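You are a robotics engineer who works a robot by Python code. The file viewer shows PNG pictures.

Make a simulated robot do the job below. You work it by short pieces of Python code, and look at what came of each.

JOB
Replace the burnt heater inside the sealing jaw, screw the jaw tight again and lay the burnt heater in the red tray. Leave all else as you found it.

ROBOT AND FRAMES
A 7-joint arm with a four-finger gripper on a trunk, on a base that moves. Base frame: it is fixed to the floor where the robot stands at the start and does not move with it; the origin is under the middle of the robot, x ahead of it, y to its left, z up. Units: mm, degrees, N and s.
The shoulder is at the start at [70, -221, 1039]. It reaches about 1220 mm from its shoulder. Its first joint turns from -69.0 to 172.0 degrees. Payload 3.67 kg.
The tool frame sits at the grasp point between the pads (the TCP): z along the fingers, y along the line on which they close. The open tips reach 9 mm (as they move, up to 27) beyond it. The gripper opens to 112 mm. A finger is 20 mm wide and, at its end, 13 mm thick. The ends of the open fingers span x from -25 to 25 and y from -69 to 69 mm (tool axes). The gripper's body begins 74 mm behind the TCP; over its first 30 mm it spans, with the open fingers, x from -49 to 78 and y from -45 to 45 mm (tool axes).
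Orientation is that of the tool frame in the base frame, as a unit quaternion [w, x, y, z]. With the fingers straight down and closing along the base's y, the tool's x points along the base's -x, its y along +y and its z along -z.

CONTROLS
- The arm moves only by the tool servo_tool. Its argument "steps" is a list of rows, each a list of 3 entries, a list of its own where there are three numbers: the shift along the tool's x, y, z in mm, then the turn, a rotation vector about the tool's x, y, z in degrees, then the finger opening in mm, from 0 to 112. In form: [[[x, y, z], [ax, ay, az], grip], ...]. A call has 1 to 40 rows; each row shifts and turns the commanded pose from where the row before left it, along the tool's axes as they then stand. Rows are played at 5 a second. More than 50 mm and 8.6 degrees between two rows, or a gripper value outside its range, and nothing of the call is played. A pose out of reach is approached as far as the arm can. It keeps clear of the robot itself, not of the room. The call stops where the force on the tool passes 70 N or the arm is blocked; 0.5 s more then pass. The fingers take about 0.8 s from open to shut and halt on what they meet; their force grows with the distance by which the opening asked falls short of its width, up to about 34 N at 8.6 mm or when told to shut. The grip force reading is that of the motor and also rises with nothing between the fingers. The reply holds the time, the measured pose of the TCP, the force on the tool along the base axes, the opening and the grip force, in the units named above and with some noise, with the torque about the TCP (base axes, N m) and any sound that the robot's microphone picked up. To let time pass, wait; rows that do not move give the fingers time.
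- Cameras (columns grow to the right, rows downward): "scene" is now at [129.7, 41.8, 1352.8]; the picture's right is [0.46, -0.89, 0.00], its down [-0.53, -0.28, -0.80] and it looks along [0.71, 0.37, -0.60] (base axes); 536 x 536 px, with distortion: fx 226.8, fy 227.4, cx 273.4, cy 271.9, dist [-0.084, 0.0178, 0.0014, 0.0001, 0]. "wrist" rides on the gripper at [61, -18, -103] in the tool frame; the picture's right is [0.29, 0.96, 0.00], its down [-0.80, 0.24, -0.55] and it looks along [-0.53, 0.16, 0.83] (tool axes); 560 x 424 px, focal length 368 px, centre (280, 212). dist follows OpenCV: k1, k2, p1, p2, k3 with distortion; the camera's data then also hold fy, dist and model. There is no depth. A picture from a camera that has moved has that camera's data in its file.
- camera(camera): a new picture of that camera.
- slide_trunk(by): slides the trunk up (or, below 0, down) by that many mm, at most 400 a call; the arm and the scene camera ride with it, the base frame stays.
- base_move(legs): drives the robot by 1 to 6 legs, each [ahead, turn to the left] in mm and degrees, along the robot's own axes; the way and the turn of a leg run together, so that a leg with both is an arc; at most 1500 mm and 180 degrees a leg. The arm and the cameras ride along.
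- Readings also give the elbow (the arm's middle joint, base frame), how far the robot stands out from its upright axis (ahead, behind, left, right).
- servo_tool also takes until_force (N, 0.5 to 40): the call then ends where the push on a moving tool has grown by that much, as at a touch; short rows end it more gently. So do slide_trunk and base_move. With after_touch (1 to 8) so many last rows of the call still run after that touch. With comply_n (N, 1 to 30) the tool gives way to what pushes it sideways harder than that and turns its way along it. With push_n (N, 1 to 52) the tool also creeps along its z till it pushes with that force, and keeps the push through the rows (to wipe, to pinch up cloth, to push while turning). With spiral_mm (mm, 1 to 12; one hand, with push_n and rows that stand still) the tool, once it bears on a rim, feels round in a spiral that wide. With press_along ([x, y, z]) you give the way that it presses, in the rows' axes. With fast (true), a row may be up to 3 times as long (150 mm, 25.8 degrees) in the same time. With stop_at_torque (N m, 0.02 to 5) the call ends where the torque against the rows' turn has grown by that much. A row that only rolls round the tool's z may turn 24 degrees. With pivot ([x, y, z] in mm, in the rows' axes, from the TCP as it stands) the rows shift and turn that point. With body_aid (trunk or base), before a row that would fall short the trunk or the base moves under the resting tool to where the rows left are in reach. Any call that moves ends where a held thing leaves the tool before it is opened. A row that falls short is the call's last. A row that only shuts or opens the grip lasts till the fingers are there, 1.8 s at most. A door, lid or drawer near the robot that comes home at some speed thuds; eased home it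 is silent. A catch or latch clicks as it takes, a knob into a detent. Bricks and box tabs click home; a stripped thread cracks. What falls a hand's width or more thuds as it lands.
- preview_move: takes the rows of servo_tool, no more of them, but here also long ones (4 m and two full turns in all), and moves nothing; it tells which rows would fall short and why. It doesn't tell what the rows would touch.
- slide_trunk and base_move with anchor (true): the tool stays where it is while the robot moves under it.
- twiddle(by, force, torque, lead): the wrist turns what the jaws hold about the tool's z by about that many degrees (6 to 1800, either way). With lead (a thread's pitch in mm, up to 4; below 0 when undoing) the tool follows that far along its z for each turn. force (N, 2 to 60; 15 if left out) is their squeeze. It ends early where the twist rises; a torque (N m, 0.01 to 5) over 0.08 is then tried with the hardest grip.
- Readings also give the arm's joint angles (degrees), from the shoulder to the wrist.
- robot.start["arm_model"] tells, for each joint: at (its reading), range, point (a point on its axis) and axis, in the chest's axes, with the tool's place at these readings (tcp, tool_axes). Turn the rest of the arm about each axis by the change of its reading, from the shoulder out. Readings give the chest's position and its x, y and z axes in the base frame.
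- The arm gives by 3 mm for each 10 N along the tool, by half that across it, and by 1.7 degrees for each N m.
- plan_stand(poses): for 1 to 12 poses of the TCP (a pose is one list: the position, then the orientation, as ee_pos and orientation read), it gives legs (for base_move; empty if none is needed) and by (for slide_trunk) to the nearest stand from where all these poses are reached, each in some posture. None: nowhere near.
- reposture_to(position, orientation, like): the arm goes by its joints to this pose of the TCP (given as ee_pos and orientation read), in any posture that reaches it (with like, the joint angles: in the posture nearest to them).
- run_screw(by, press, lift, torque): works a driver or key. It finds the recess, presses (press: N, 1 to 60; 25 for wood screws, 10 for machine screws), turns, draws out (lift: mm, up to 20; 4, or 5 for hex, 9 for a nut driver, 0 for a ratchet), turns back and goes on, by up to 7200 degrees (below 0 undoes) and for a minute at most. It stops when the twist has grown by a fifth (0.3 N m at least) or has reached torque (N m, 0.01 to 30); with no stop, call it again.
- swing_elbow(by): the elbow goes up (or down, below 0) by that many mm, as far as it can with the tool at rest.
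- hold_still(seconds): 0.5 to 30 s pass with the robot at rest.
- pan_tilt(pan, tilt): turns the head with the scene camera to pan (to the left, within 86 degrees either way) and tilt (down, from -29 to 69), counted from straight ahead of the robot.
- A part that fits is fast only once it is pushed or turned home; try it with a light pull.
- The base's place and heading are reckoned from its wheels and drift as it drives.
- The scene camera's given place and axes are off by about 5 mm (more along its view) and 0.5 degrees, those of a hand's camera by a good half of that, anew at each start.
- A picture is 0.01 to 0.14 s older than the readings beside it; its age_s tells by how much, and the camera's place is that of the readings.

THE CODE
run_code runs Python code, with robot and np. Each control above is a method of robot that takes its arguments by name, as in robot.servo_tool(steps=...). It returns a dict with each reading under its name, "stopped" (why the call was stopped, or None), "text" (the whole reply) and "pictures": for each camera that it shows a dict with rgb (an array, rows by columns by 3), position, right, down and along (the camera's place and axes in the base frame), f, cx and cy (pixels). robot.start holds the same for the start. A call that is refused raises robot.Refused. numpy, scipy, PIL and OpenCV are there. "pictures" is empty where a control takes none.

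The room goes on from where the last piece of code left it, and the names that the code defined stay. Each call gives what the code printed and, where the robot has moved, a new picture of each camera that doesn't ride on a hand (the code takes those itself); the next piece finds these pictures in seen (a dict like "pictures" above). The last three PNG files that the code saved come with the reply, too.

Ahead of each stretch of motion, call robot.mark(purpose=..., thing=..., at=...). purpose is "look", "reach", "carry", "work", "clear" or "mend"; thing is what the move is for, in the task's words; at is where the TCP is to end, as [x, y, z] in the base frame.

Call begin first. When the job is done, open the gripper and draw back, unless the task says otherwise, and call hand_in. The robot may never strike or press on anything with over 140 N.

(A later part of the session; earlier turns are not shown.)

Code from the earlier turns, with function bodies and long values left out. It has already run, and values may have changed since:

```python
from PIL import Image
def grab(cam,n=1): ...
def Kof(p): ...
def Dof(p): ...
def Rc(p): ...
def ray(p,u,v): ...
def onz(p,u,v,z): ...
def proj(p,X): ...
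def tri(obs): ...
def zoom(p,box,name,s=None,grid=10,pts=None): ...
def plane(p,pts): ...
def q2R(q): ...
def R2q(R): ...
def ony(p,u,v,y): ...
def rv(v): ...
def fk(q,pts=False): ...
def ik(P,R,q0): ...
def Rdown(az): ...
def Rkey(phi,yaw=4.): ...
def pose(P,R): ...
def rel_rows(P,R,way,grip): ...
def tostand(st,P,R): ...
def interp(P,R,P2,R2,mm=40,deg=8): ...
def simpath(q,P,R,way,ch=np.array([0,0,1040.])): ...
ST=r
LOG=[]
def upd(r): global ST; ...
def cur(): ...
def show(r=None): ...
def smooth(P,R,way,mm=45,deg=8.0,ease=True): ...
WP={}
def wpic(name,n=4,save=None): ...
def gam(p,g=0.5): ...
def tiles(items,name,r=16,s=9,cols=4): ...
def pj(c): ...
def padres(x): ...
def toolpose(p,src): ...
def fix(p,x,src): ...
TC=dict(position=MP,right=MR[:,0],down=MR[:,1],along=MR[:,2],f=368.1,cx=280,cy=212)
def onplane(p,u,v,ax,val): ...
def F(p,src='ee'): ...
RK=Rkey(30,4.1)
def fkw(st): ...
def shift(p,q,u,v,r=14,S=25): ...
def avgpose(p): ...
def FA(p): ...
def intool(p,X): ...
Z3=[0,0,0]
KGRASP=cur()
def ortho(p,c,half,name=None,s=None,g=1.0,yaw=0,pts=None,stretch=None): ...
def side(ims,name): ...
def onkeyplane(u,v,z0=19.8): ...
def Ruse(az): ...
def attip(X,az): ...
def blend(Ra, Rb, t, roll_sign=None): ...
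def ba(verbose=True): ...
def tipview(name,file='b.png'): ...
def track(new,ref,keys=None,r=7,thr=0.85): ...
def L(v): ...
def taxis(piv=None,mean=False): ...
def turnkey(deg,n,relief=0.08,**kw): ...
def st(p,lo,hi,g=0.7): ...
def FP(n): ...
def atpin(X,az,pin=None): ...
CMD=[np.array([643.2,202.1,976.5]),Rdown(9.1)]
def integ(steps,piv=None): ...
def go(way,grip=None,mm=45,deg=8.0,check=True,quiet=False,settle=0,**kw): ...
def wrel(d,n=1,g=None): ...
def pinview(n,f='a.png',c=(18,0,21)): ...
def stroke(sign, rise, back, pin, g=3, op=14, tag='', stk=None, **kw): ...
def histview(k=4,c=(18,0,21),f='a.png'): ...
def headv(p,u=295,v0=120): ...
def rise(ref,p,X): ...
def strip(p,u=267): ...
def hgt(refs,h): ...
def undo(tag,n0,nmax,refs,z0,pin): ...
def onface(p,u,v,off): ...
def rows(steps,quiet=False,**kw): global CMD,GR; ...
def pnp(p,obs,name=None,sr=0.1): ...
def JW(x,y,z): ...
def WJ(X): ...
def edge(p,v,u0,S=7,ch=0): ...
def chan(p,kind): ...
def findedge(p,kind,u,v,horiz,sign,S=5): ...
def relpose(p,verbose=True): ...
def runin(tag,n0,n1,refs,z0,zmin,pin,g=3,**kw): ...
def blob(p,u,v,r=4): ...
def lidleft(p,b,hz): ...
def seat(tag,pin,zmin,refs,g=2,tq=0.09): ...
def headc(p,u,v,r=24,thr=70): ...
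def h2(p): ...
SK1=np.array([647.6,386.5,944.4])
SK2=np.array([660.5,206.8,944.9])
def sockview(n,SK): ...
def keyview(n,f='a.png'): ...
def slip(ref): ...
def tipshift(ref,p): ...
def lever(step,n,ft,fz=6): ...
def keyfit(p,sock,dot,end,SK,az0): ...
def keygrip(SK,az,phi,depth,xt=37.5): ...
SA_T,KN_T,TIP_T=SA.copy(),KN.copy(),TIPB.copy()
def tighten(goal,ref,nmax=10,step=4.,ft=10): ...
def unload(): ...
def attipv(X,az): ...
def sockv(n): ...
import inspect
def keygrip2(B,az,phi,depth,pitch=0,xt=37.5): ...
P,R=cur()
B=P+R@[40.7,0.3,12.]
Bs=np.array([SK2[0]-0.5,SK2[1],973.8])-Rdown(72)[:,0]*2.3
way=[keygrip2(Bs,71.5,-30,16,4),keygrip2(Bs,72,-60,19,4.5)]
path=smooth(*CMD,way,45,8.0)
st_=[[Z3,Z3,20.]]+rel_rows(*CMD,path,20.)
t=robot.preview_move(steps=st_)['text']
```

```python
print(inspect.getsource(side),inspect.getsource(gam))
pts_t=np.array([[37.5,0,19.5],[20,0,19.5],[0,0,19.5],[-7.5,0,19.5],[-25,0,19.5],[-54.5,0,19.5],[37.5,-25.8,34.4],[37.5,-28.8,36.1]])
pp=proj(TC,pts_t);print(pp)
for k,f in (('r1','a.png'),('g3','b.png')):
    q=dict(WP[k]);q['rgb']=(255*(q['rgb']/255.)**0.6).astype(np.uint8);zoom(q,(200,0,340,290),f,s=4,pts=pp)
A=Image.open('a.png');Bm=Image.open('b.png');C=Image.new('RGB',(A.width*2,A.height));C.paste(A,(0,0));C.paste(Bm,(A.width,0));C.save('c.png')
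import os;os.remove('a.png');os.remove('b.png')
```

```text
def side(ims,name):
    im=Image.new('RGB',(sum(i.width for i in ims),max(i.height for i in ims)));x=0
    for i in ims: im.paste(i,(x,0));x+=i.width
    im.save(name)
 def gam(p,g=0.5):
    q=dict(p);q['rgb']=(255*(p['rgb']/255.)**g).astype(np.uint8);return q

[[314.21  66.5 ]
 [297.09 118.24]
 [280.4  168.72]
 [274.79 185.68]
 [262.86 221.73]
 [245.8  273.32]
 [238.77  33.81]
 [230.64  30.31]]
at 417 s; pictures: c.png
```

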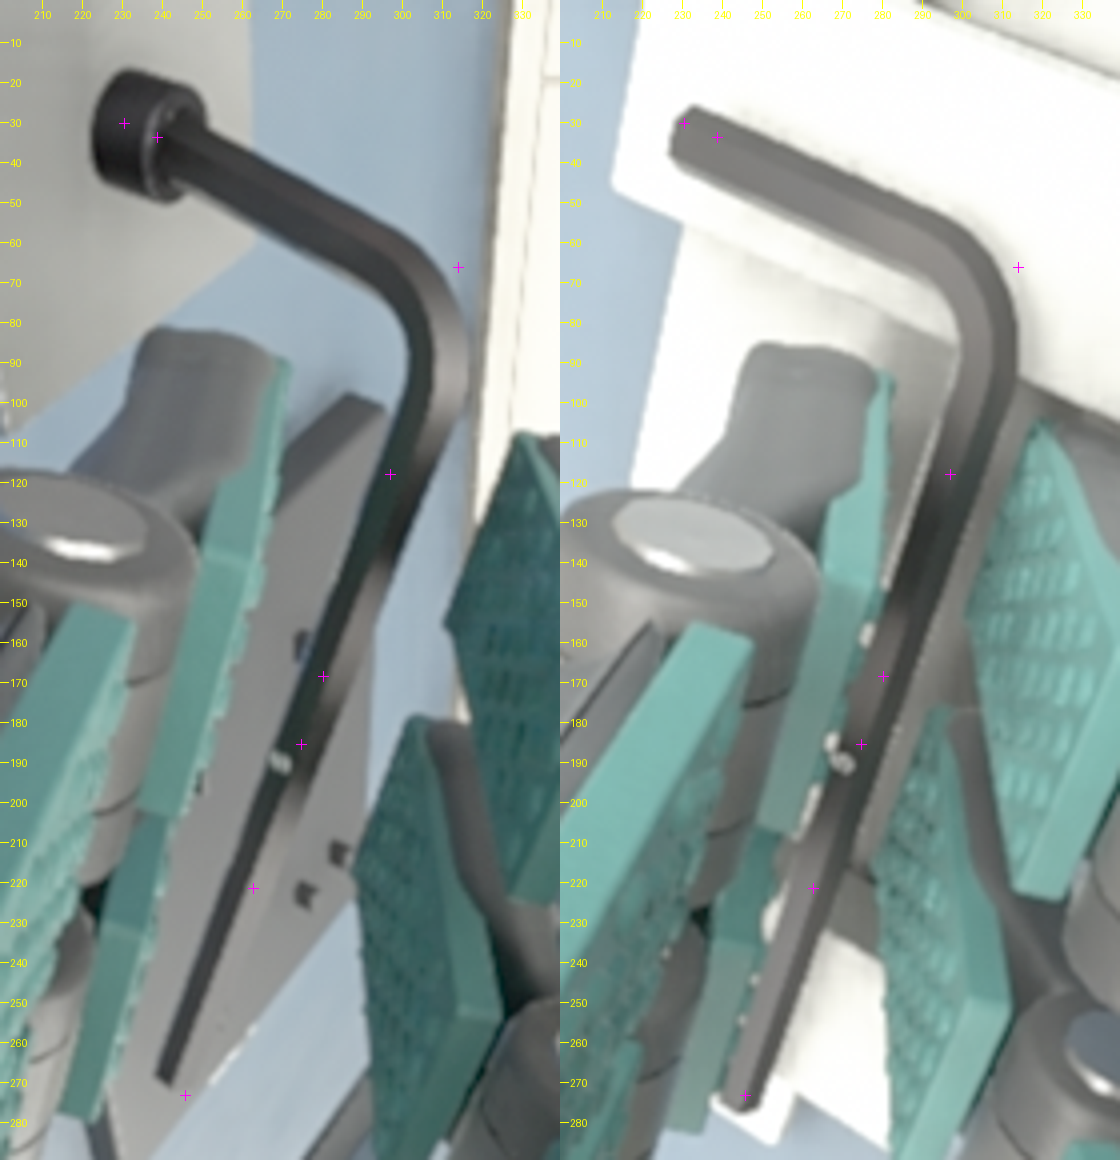

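```python
robot.mark(purpose='reach',thing='hex key',at=L(cur()[0]+cur()[1]@[-1,.6,1.8]))
rows([[[-1,0.6,0],[0,2.8,0],12.],[Z3,Z3,0.]],pivot=[37.5,0,19.5])
p=wpic('r2',save='a.png')
```

```text
t 418.4 stop None P [632.1 171.6 980.8] az 73.7 z [0.844, -0.191, -0.502] F [-0.1, 2.3, 0.9] M [0.07, -0.01, -0.02] w 5.6 32.8 q [131.8, 50.8, 33.8, 138.5, 19.5, 57.5, 28.4] elb [187.2, -103.0, 1347.6]
    err [-0.82  0.42  0.85]
at 418 s; pictures: scene, a.png
```

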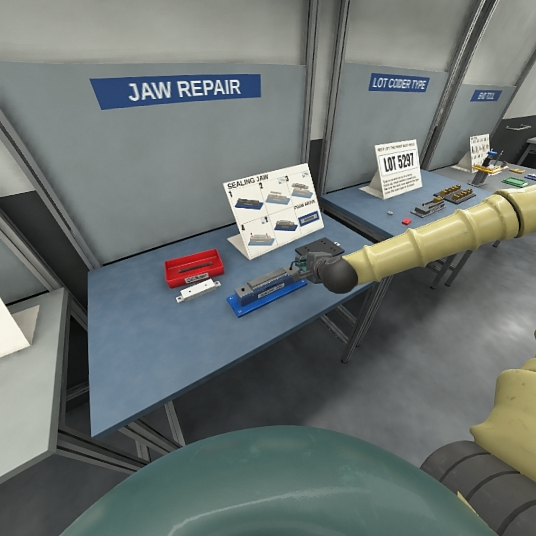

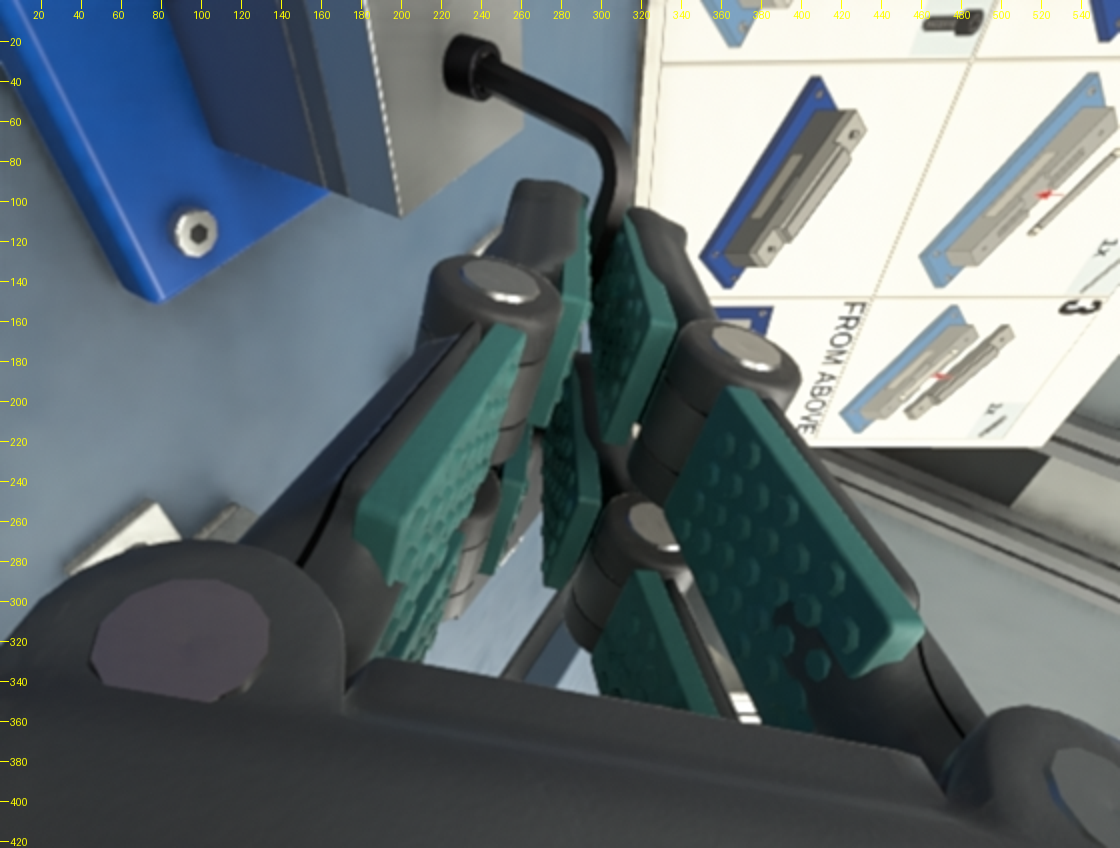

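```python
SA,KN,TIP=np.array(SA_T),np.array(KN_T),np.array(TIP_T)
robot.mark(purpose='carry',thing='hex key',at=L(KGRASP[0]))
rows(wrel([0,0,13],3))
p=wpic('r3',save='a.png')
P,R=CMD; P2,R2=KGRASP[0]+[0,0,16],RK
for sg in (+1,-1):
    way=[(P+[0,0,18],R)]+[(P+(P2-P)*t+[0,0,h],blend(R,R2,tt,sg)) for t,tt,h in [(.3,.3,42),(.65,.68,52),(.96,.98,28),(1,1,0)]]
    path=smooth(*CMD,way,45,8.0);st_=rel_rows(*CMD,path,0.)
    print(sg,len(st_),robot.preview_move(steps=st_[:40])['text'])
    if sg==1:
        for a,b in path: print(a.round(),'z',b[:,2].round(2),'tip',(a+b@TIP).round(),'cam',(a+b@[61,-18,-103]).round())
print(ST["joints allow a turn about the tool's z of"]); show(LOG[156]); show(LOG[32])
```

```text
t 419.3 stop None P [633.6 170.3 992.9] az 73.7 z [0.843, -0.193, -0.502] F [0.6, -0.2, -0.8] M [-0.02, -0.01, -0.03] w 5.6 32.4 q [133.7, 50.9, 33.7, 138.6, 21.5, 56.8, 27.4] elb [180.4, -98.1, 1354.3]
    err [ 0.58 -0.72 -0.08]
1 23 every row is in reach
[ 633.  171. 1011.] z [ 0.85 -0.19 -0.5 ] tip [661. 206. 973.] cam [ 555.  253. 1054.]
[ 632.  169. 1013.] z [ 0.83 -0.19 -0.52] tip [662. 206. 979.] cam [ 560.  250. 1066.]
[ 630.  163. 1015.] z [ 0.82 -0.18 -0.55] tip [663. 202. 984.] cam [ 563.  243. 1076.]
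[ 627.  156. 1015.] z [ 0.8  -0.17 -0.57] tip [662. 195. 990.] cam [ 566.  232. 1087.]
[ 624.  147. 1016.] z [ 0.79 -0.16 -0.59] tip [662. 187. 995.] cam [ 567.  219. 1096.]
[ 620.  138. 1016.] z [ 0.78 -0.15 -0.61] tip [ 661.  178. 1000.] cam [ 569.  204. 1104.]
[ 617.  131. 1016.] z [ 0.77 -0.13 -0.63] tip [ 660.  169. 1004.] cam [ 570.  189. 1111.]
[ 614.  124. 1016.] z [ 0.75 -0.13 -0.65] tip [ 661.  160. 1008.] cam [ 573.  176. 1118.]
[ 612.  118. 1016.] z [ 0.74 -0.12 -0.67] tip [ 661.  150. 1010.] cam [ 576.  163. 1122.]
[ 610.  112. 1015.] z [ 0.72 -0.12 -0.69] tip [ 661.  140. 1011.] cam [ 578.  149. 1126.]
[ 607.  106. 1014.] z [ 0.7  -0.11 -0.71] tip [ 661.  130. 1012.] cam [ 580.  134. 1128.]
[ 605.  100. 1012.] z [ 0.68 -0.1  -0.72] tip [ 661.  119. 1012.] cam [ 581.  118. 1129.]
[ 602.   94. 1010.] z [ 0.67 -0.08 -0.74] tip [ 660.  108. 1011.] cam [ 581.  102. 1129.]
[ 600.   88. 1008.] z [ 0.65 -0.07 -0.76] tip [ 658.   96. 1010.] cam [ 580.   86. 1127.]
[ 598.   81. 1006.] z [ 0.64 -0.05 -0.77] tip [ 656.   85. 1007.] cam [ 578.   69. 1125.]
[ 595.   75. 1003.] z [ 0.62 -0.04 -0.78] tip [ 654.   72. 1004.] cam [ 576.   54. 1121.]
[ 592.   68. 1000.] z [ 0.6  -0.03 -0.8 ] tip [651.  60. 999.] cam [ 574.   39. 1116.]
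[590.  62. 996.] z [ 0.58 -0.03 -0.82] tip [647.  47. 993.] cam [ 570.   25. 1109.]
[587.  55. 990.] z [ 0.56 -0.01 -0.83] tip [642.  35. 984.] cam [ 566.   11. 1101.]
[584.  48. 982.] z [ 0.54 -0.   -0.84] tip [637.  23. 973.] cam [ 561.   -3. 1089.]
[581.  41. 972.] z [ 0.52  0.02 -0.85] tip [631.  12. 959.] cam [ 555.  -17. 1075.]
[578.  33. 952.] z [ 0.5   0.03 -0.86] tip [625.   0. 936.] cam [ 548.  -30. 1052.]
[577.  29. 931.] z [ 0.5   0.04 -0.87] tip [622.  -4. 914.] cam [ 545.  -34. 1029.]
-1 27 every row is in reach
[170.0, -180.0]
t 346.7 stop None P [567.7  28.7 928.1] az -86.0 z [0.503, 0.035, -0.864] F [0.3, -0.4, 0.0] M [0.03, 0.01, 0.01] w 12.4 0.0 q [123.0, 76.8, 50.8, 125.0, 77.7, 52.7, 118.5] elb [17.2, -158.3, 1202.7]
t 68.1 stop None P [576.5  27.8 929.8] az -86.3 z [0.506, 0.031, -0.862] F [-0.2, -0.8, -0.2] M [-0.01, -0.03, -0.02] w 5.8 32.6 q [120.6, 76.0, 53.6, 123.9, 78.0, 53.2, 118.6] elb [24.6, -158.9, 1199.3]
at 419 s; pictures: scene, a.png
```

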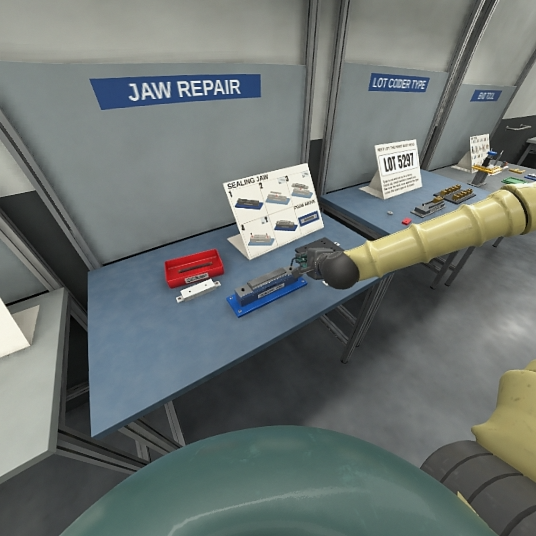

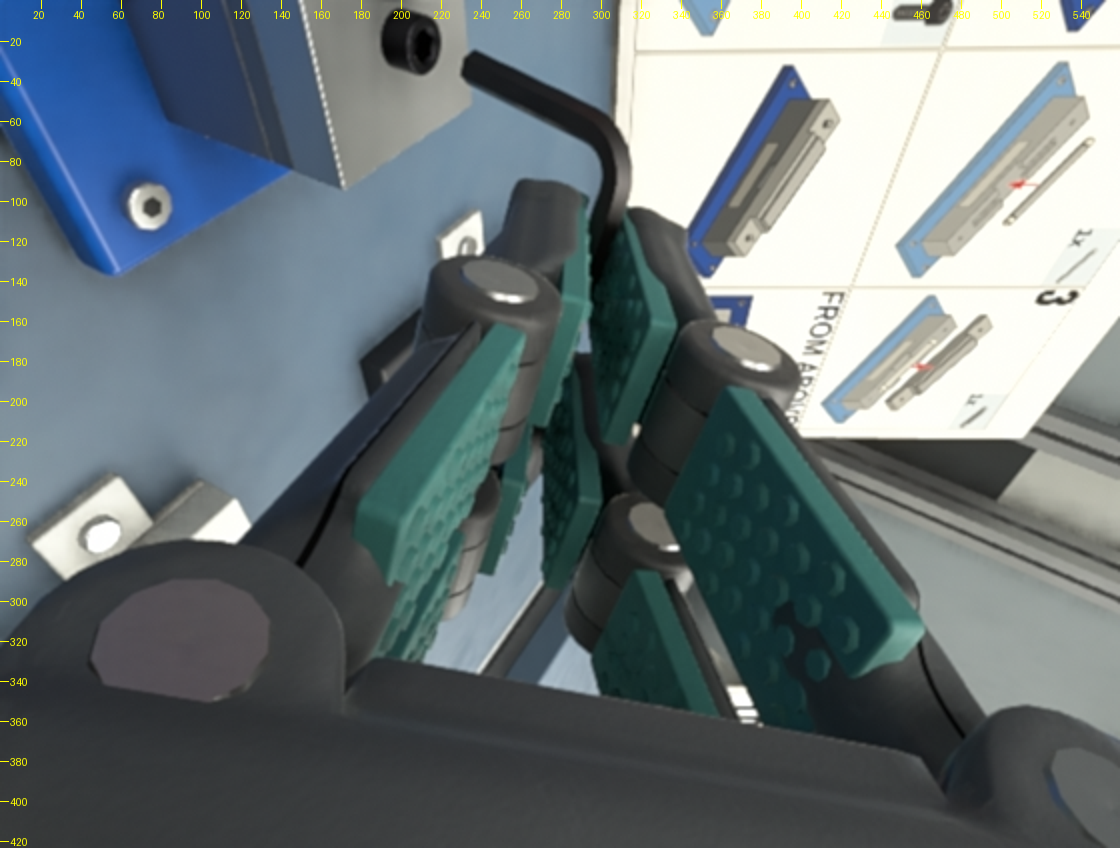

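```python
P,R=CMD
way=[(P+[0,0,10],R)]+[(P+(P2-P)*t+[0,0,h],blend(R,R2,tt,+1)) for t,tt,h in [(.3,.3,34),(.65,.68,44),(.96,.98,22),(1,1,0)]]
robot.mark(purpose='carry',thing='hex key',at=L(KGRASP[0]))
go(way)
p=wpic('r4',save='a.png');zoom(WP['u'],(0,0,560,424),'b.png',s=2,grid=20)
```

```text
t 424.2 stop None P [575.7  28.1 929.6] az -86.1 z [0.495, 0.037, -0.868] F [0.1, 0.4, -1.2] M [0.0, -0.02, 0.01] w 5.6 32.8 q [126.2, 74.8, 46.8, 123.9, 79.1, 51.4, 118.7] elb [32.7, -156.8, 1216.8]
    err [-0.94 -1.03 -1.18]
at 424 s; pictures: scene, a.png, b.png
```

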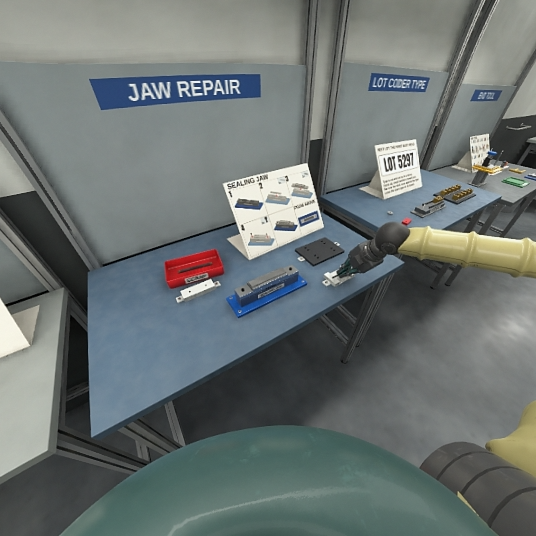

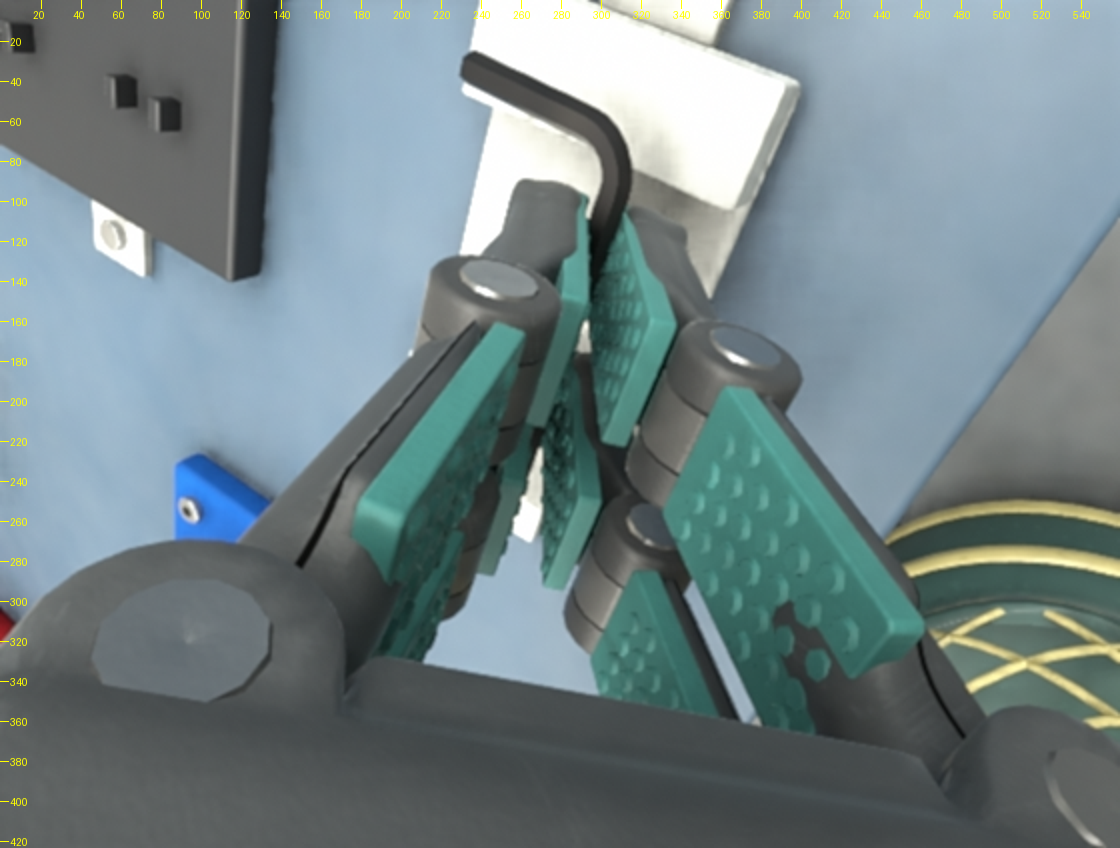

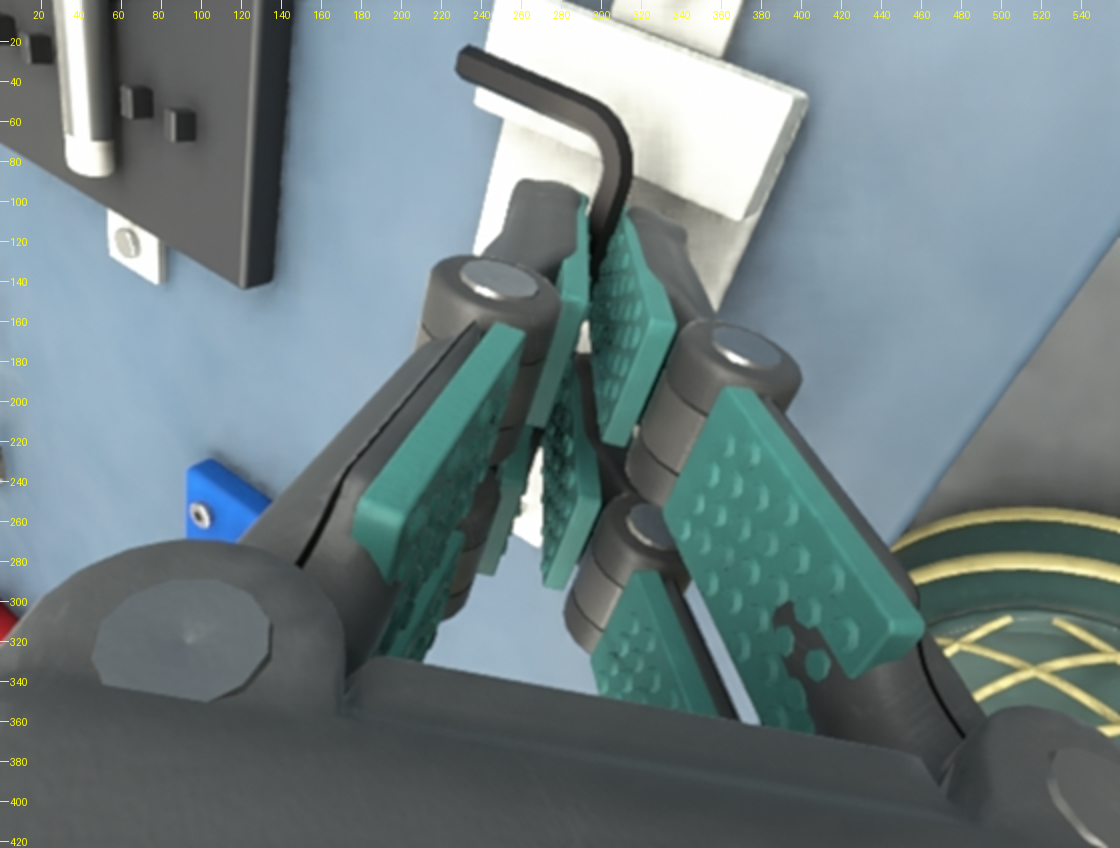

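```python
robot.mark(purpose='carry',thing='hex key',at=L(KGRASP[0]))
rows(wrel([0.8,-0.3,-10],2)+wrel([0,0,-9],6),until_force=3)
p=wpic('r5',save='a.png')
```

```text
t 426.0 stop stopped in row 7: the force on the tool changed by as much as was asked; the commanded pose now lies on the row's line, as far along as the tool got P [578.   28.6 915.8] az -86.0 z [0.495, 0.035, -0.868] F [0.3, 0.8, -0.3] M [-0.01, 0.01, -0.03] w 5.6 32.3 q [125.1, 74.2, 46.2, 123.6, 77.8, 50.0, 119.5] elb [33.6, -156.5, 1216.7]
    err [ 0.08  0.12 -0.1 ]
at 426 s; pictures: scene, a.png
```

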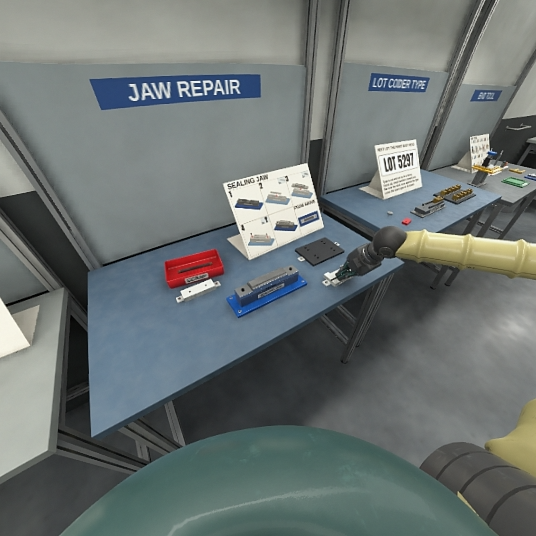

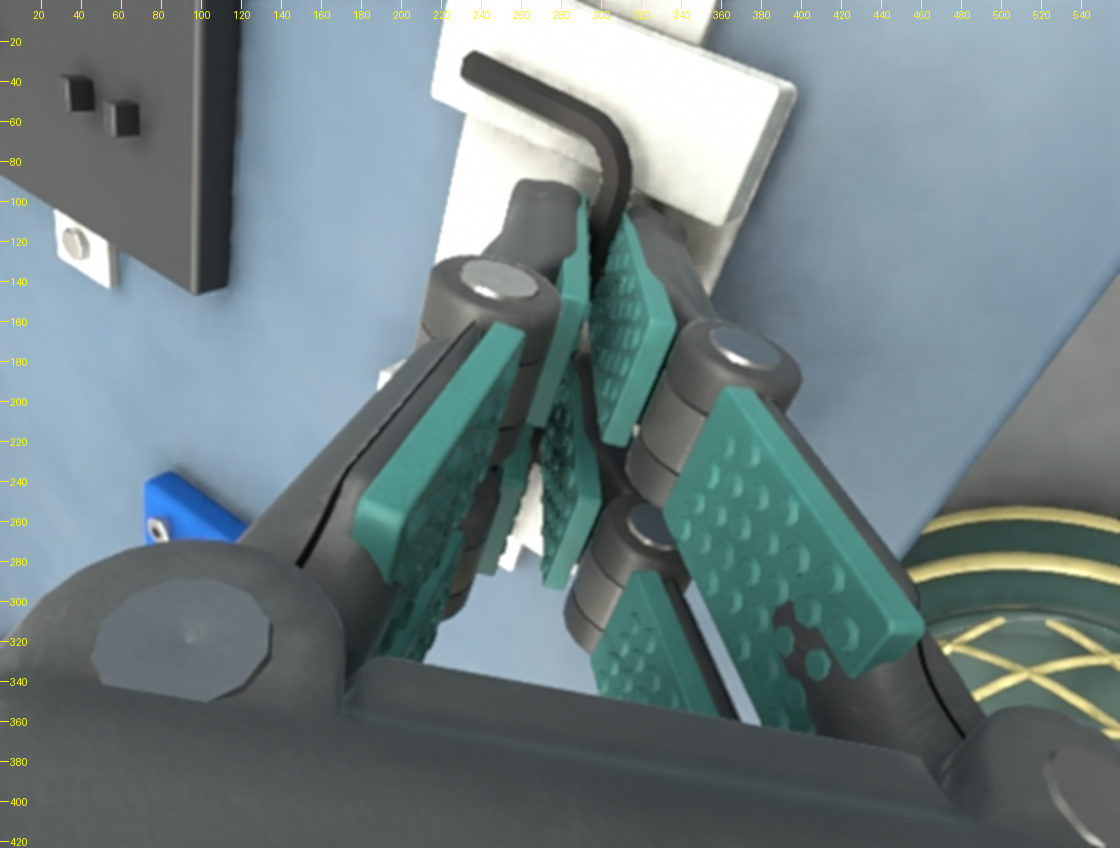

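```python
P,R=CMD
way=[(P-R[:,2]*25,R),(P-R[:,2]*80+[0,0,90],R)]
path=smooth(P,R,way,36,8.0)
g=[12,12]+list(np.linspace(40,112,len(path)-2))
st_=[[Z3,Z3,12.]]+rel_rows(P,R,path,g)
t=robot.preview_move(steps=st_)['text'];print(t,[ (a.round(),gg) for (a,b),gg in zip(path,g)])
if 'every row' in t:
    robot.mark(purpose='clear',thing='hex key',at=L(way[-1][0]))
    rows(st_)
    p=wpic('r6',save='a.png')
    s=grab('scene',8);zoom(s,(150,190,380,330),'b.png',s=6,grid=20)
```

```text
every row is in reach [(array([569.,  28., 930.]), 12), (array([558.,  27., 961.]), 12), (array([549.,  26., 993.]), np.float64(40.0)), (array([ 542.,   26., 1026.]), np.float64(64.0)), (array([ 539.,   26., 1059.]), np.float64(88.0)), (array([ 538.,   26., 1075.]), np.float64(112.0))]
t 428.1 stop None P [ 536.2   26.8 1075.1] az -86.3 z [0.495, 0.034, -0.868] F [0.2, 0.5, 0.2] M [0.02, -0.02, -0.02] w 111.8 0.1 q [139.5, 79.4, 52.6, 125.9, 91.9, 66.9, 113.6] elb [-20.9, -147.9, 1223.0]
    err [-1.68  0.92 -0.19]
at 428 s; pictures: scene, a.png, b.png
```

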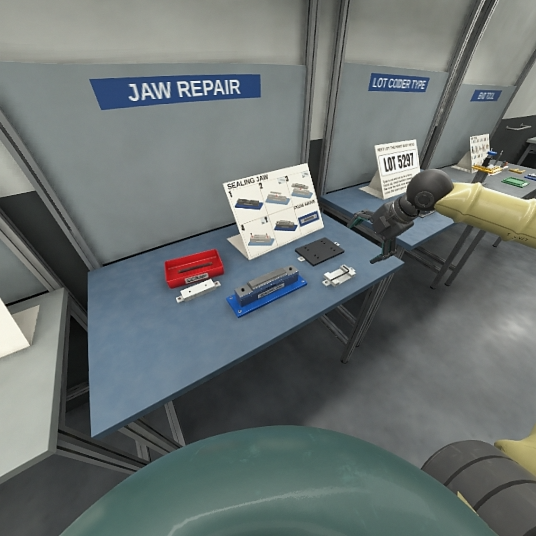

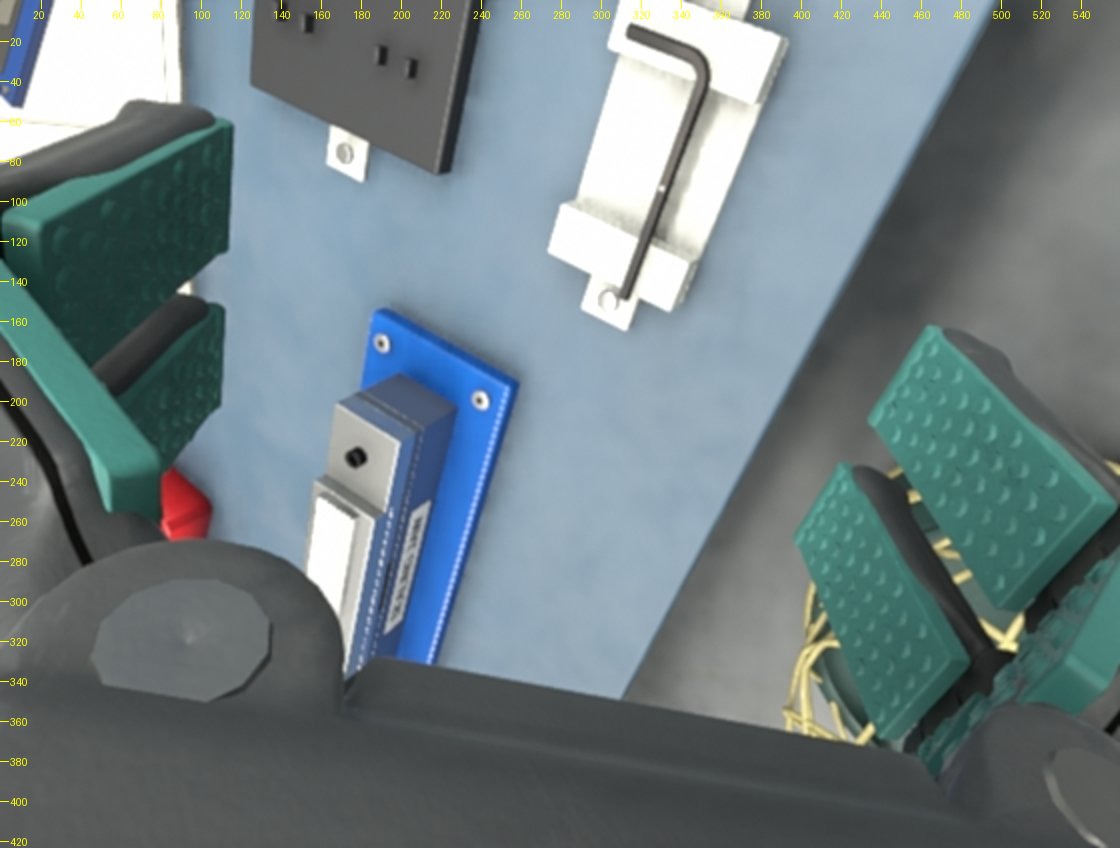

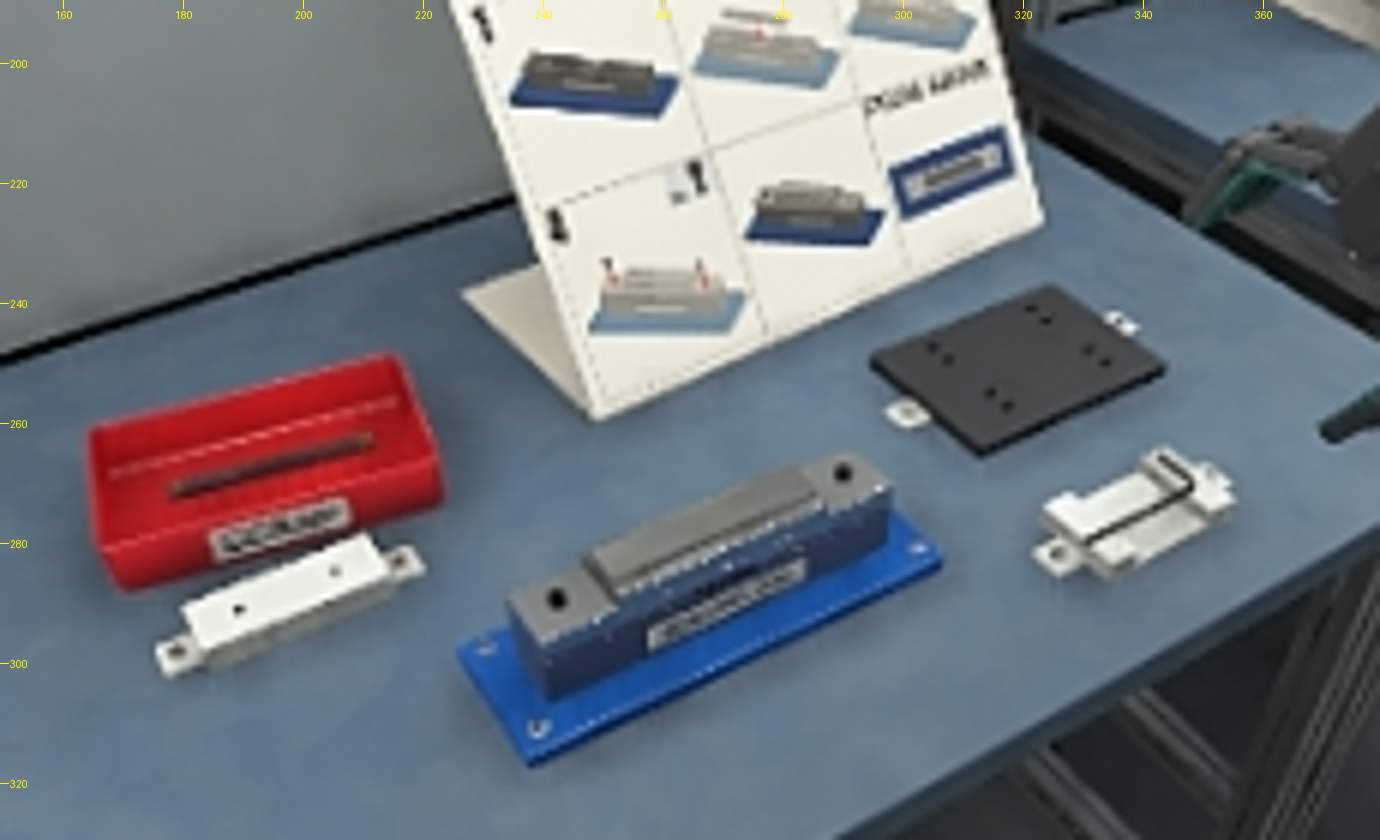

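Request:
hand_in()

```text
Handed in.
```

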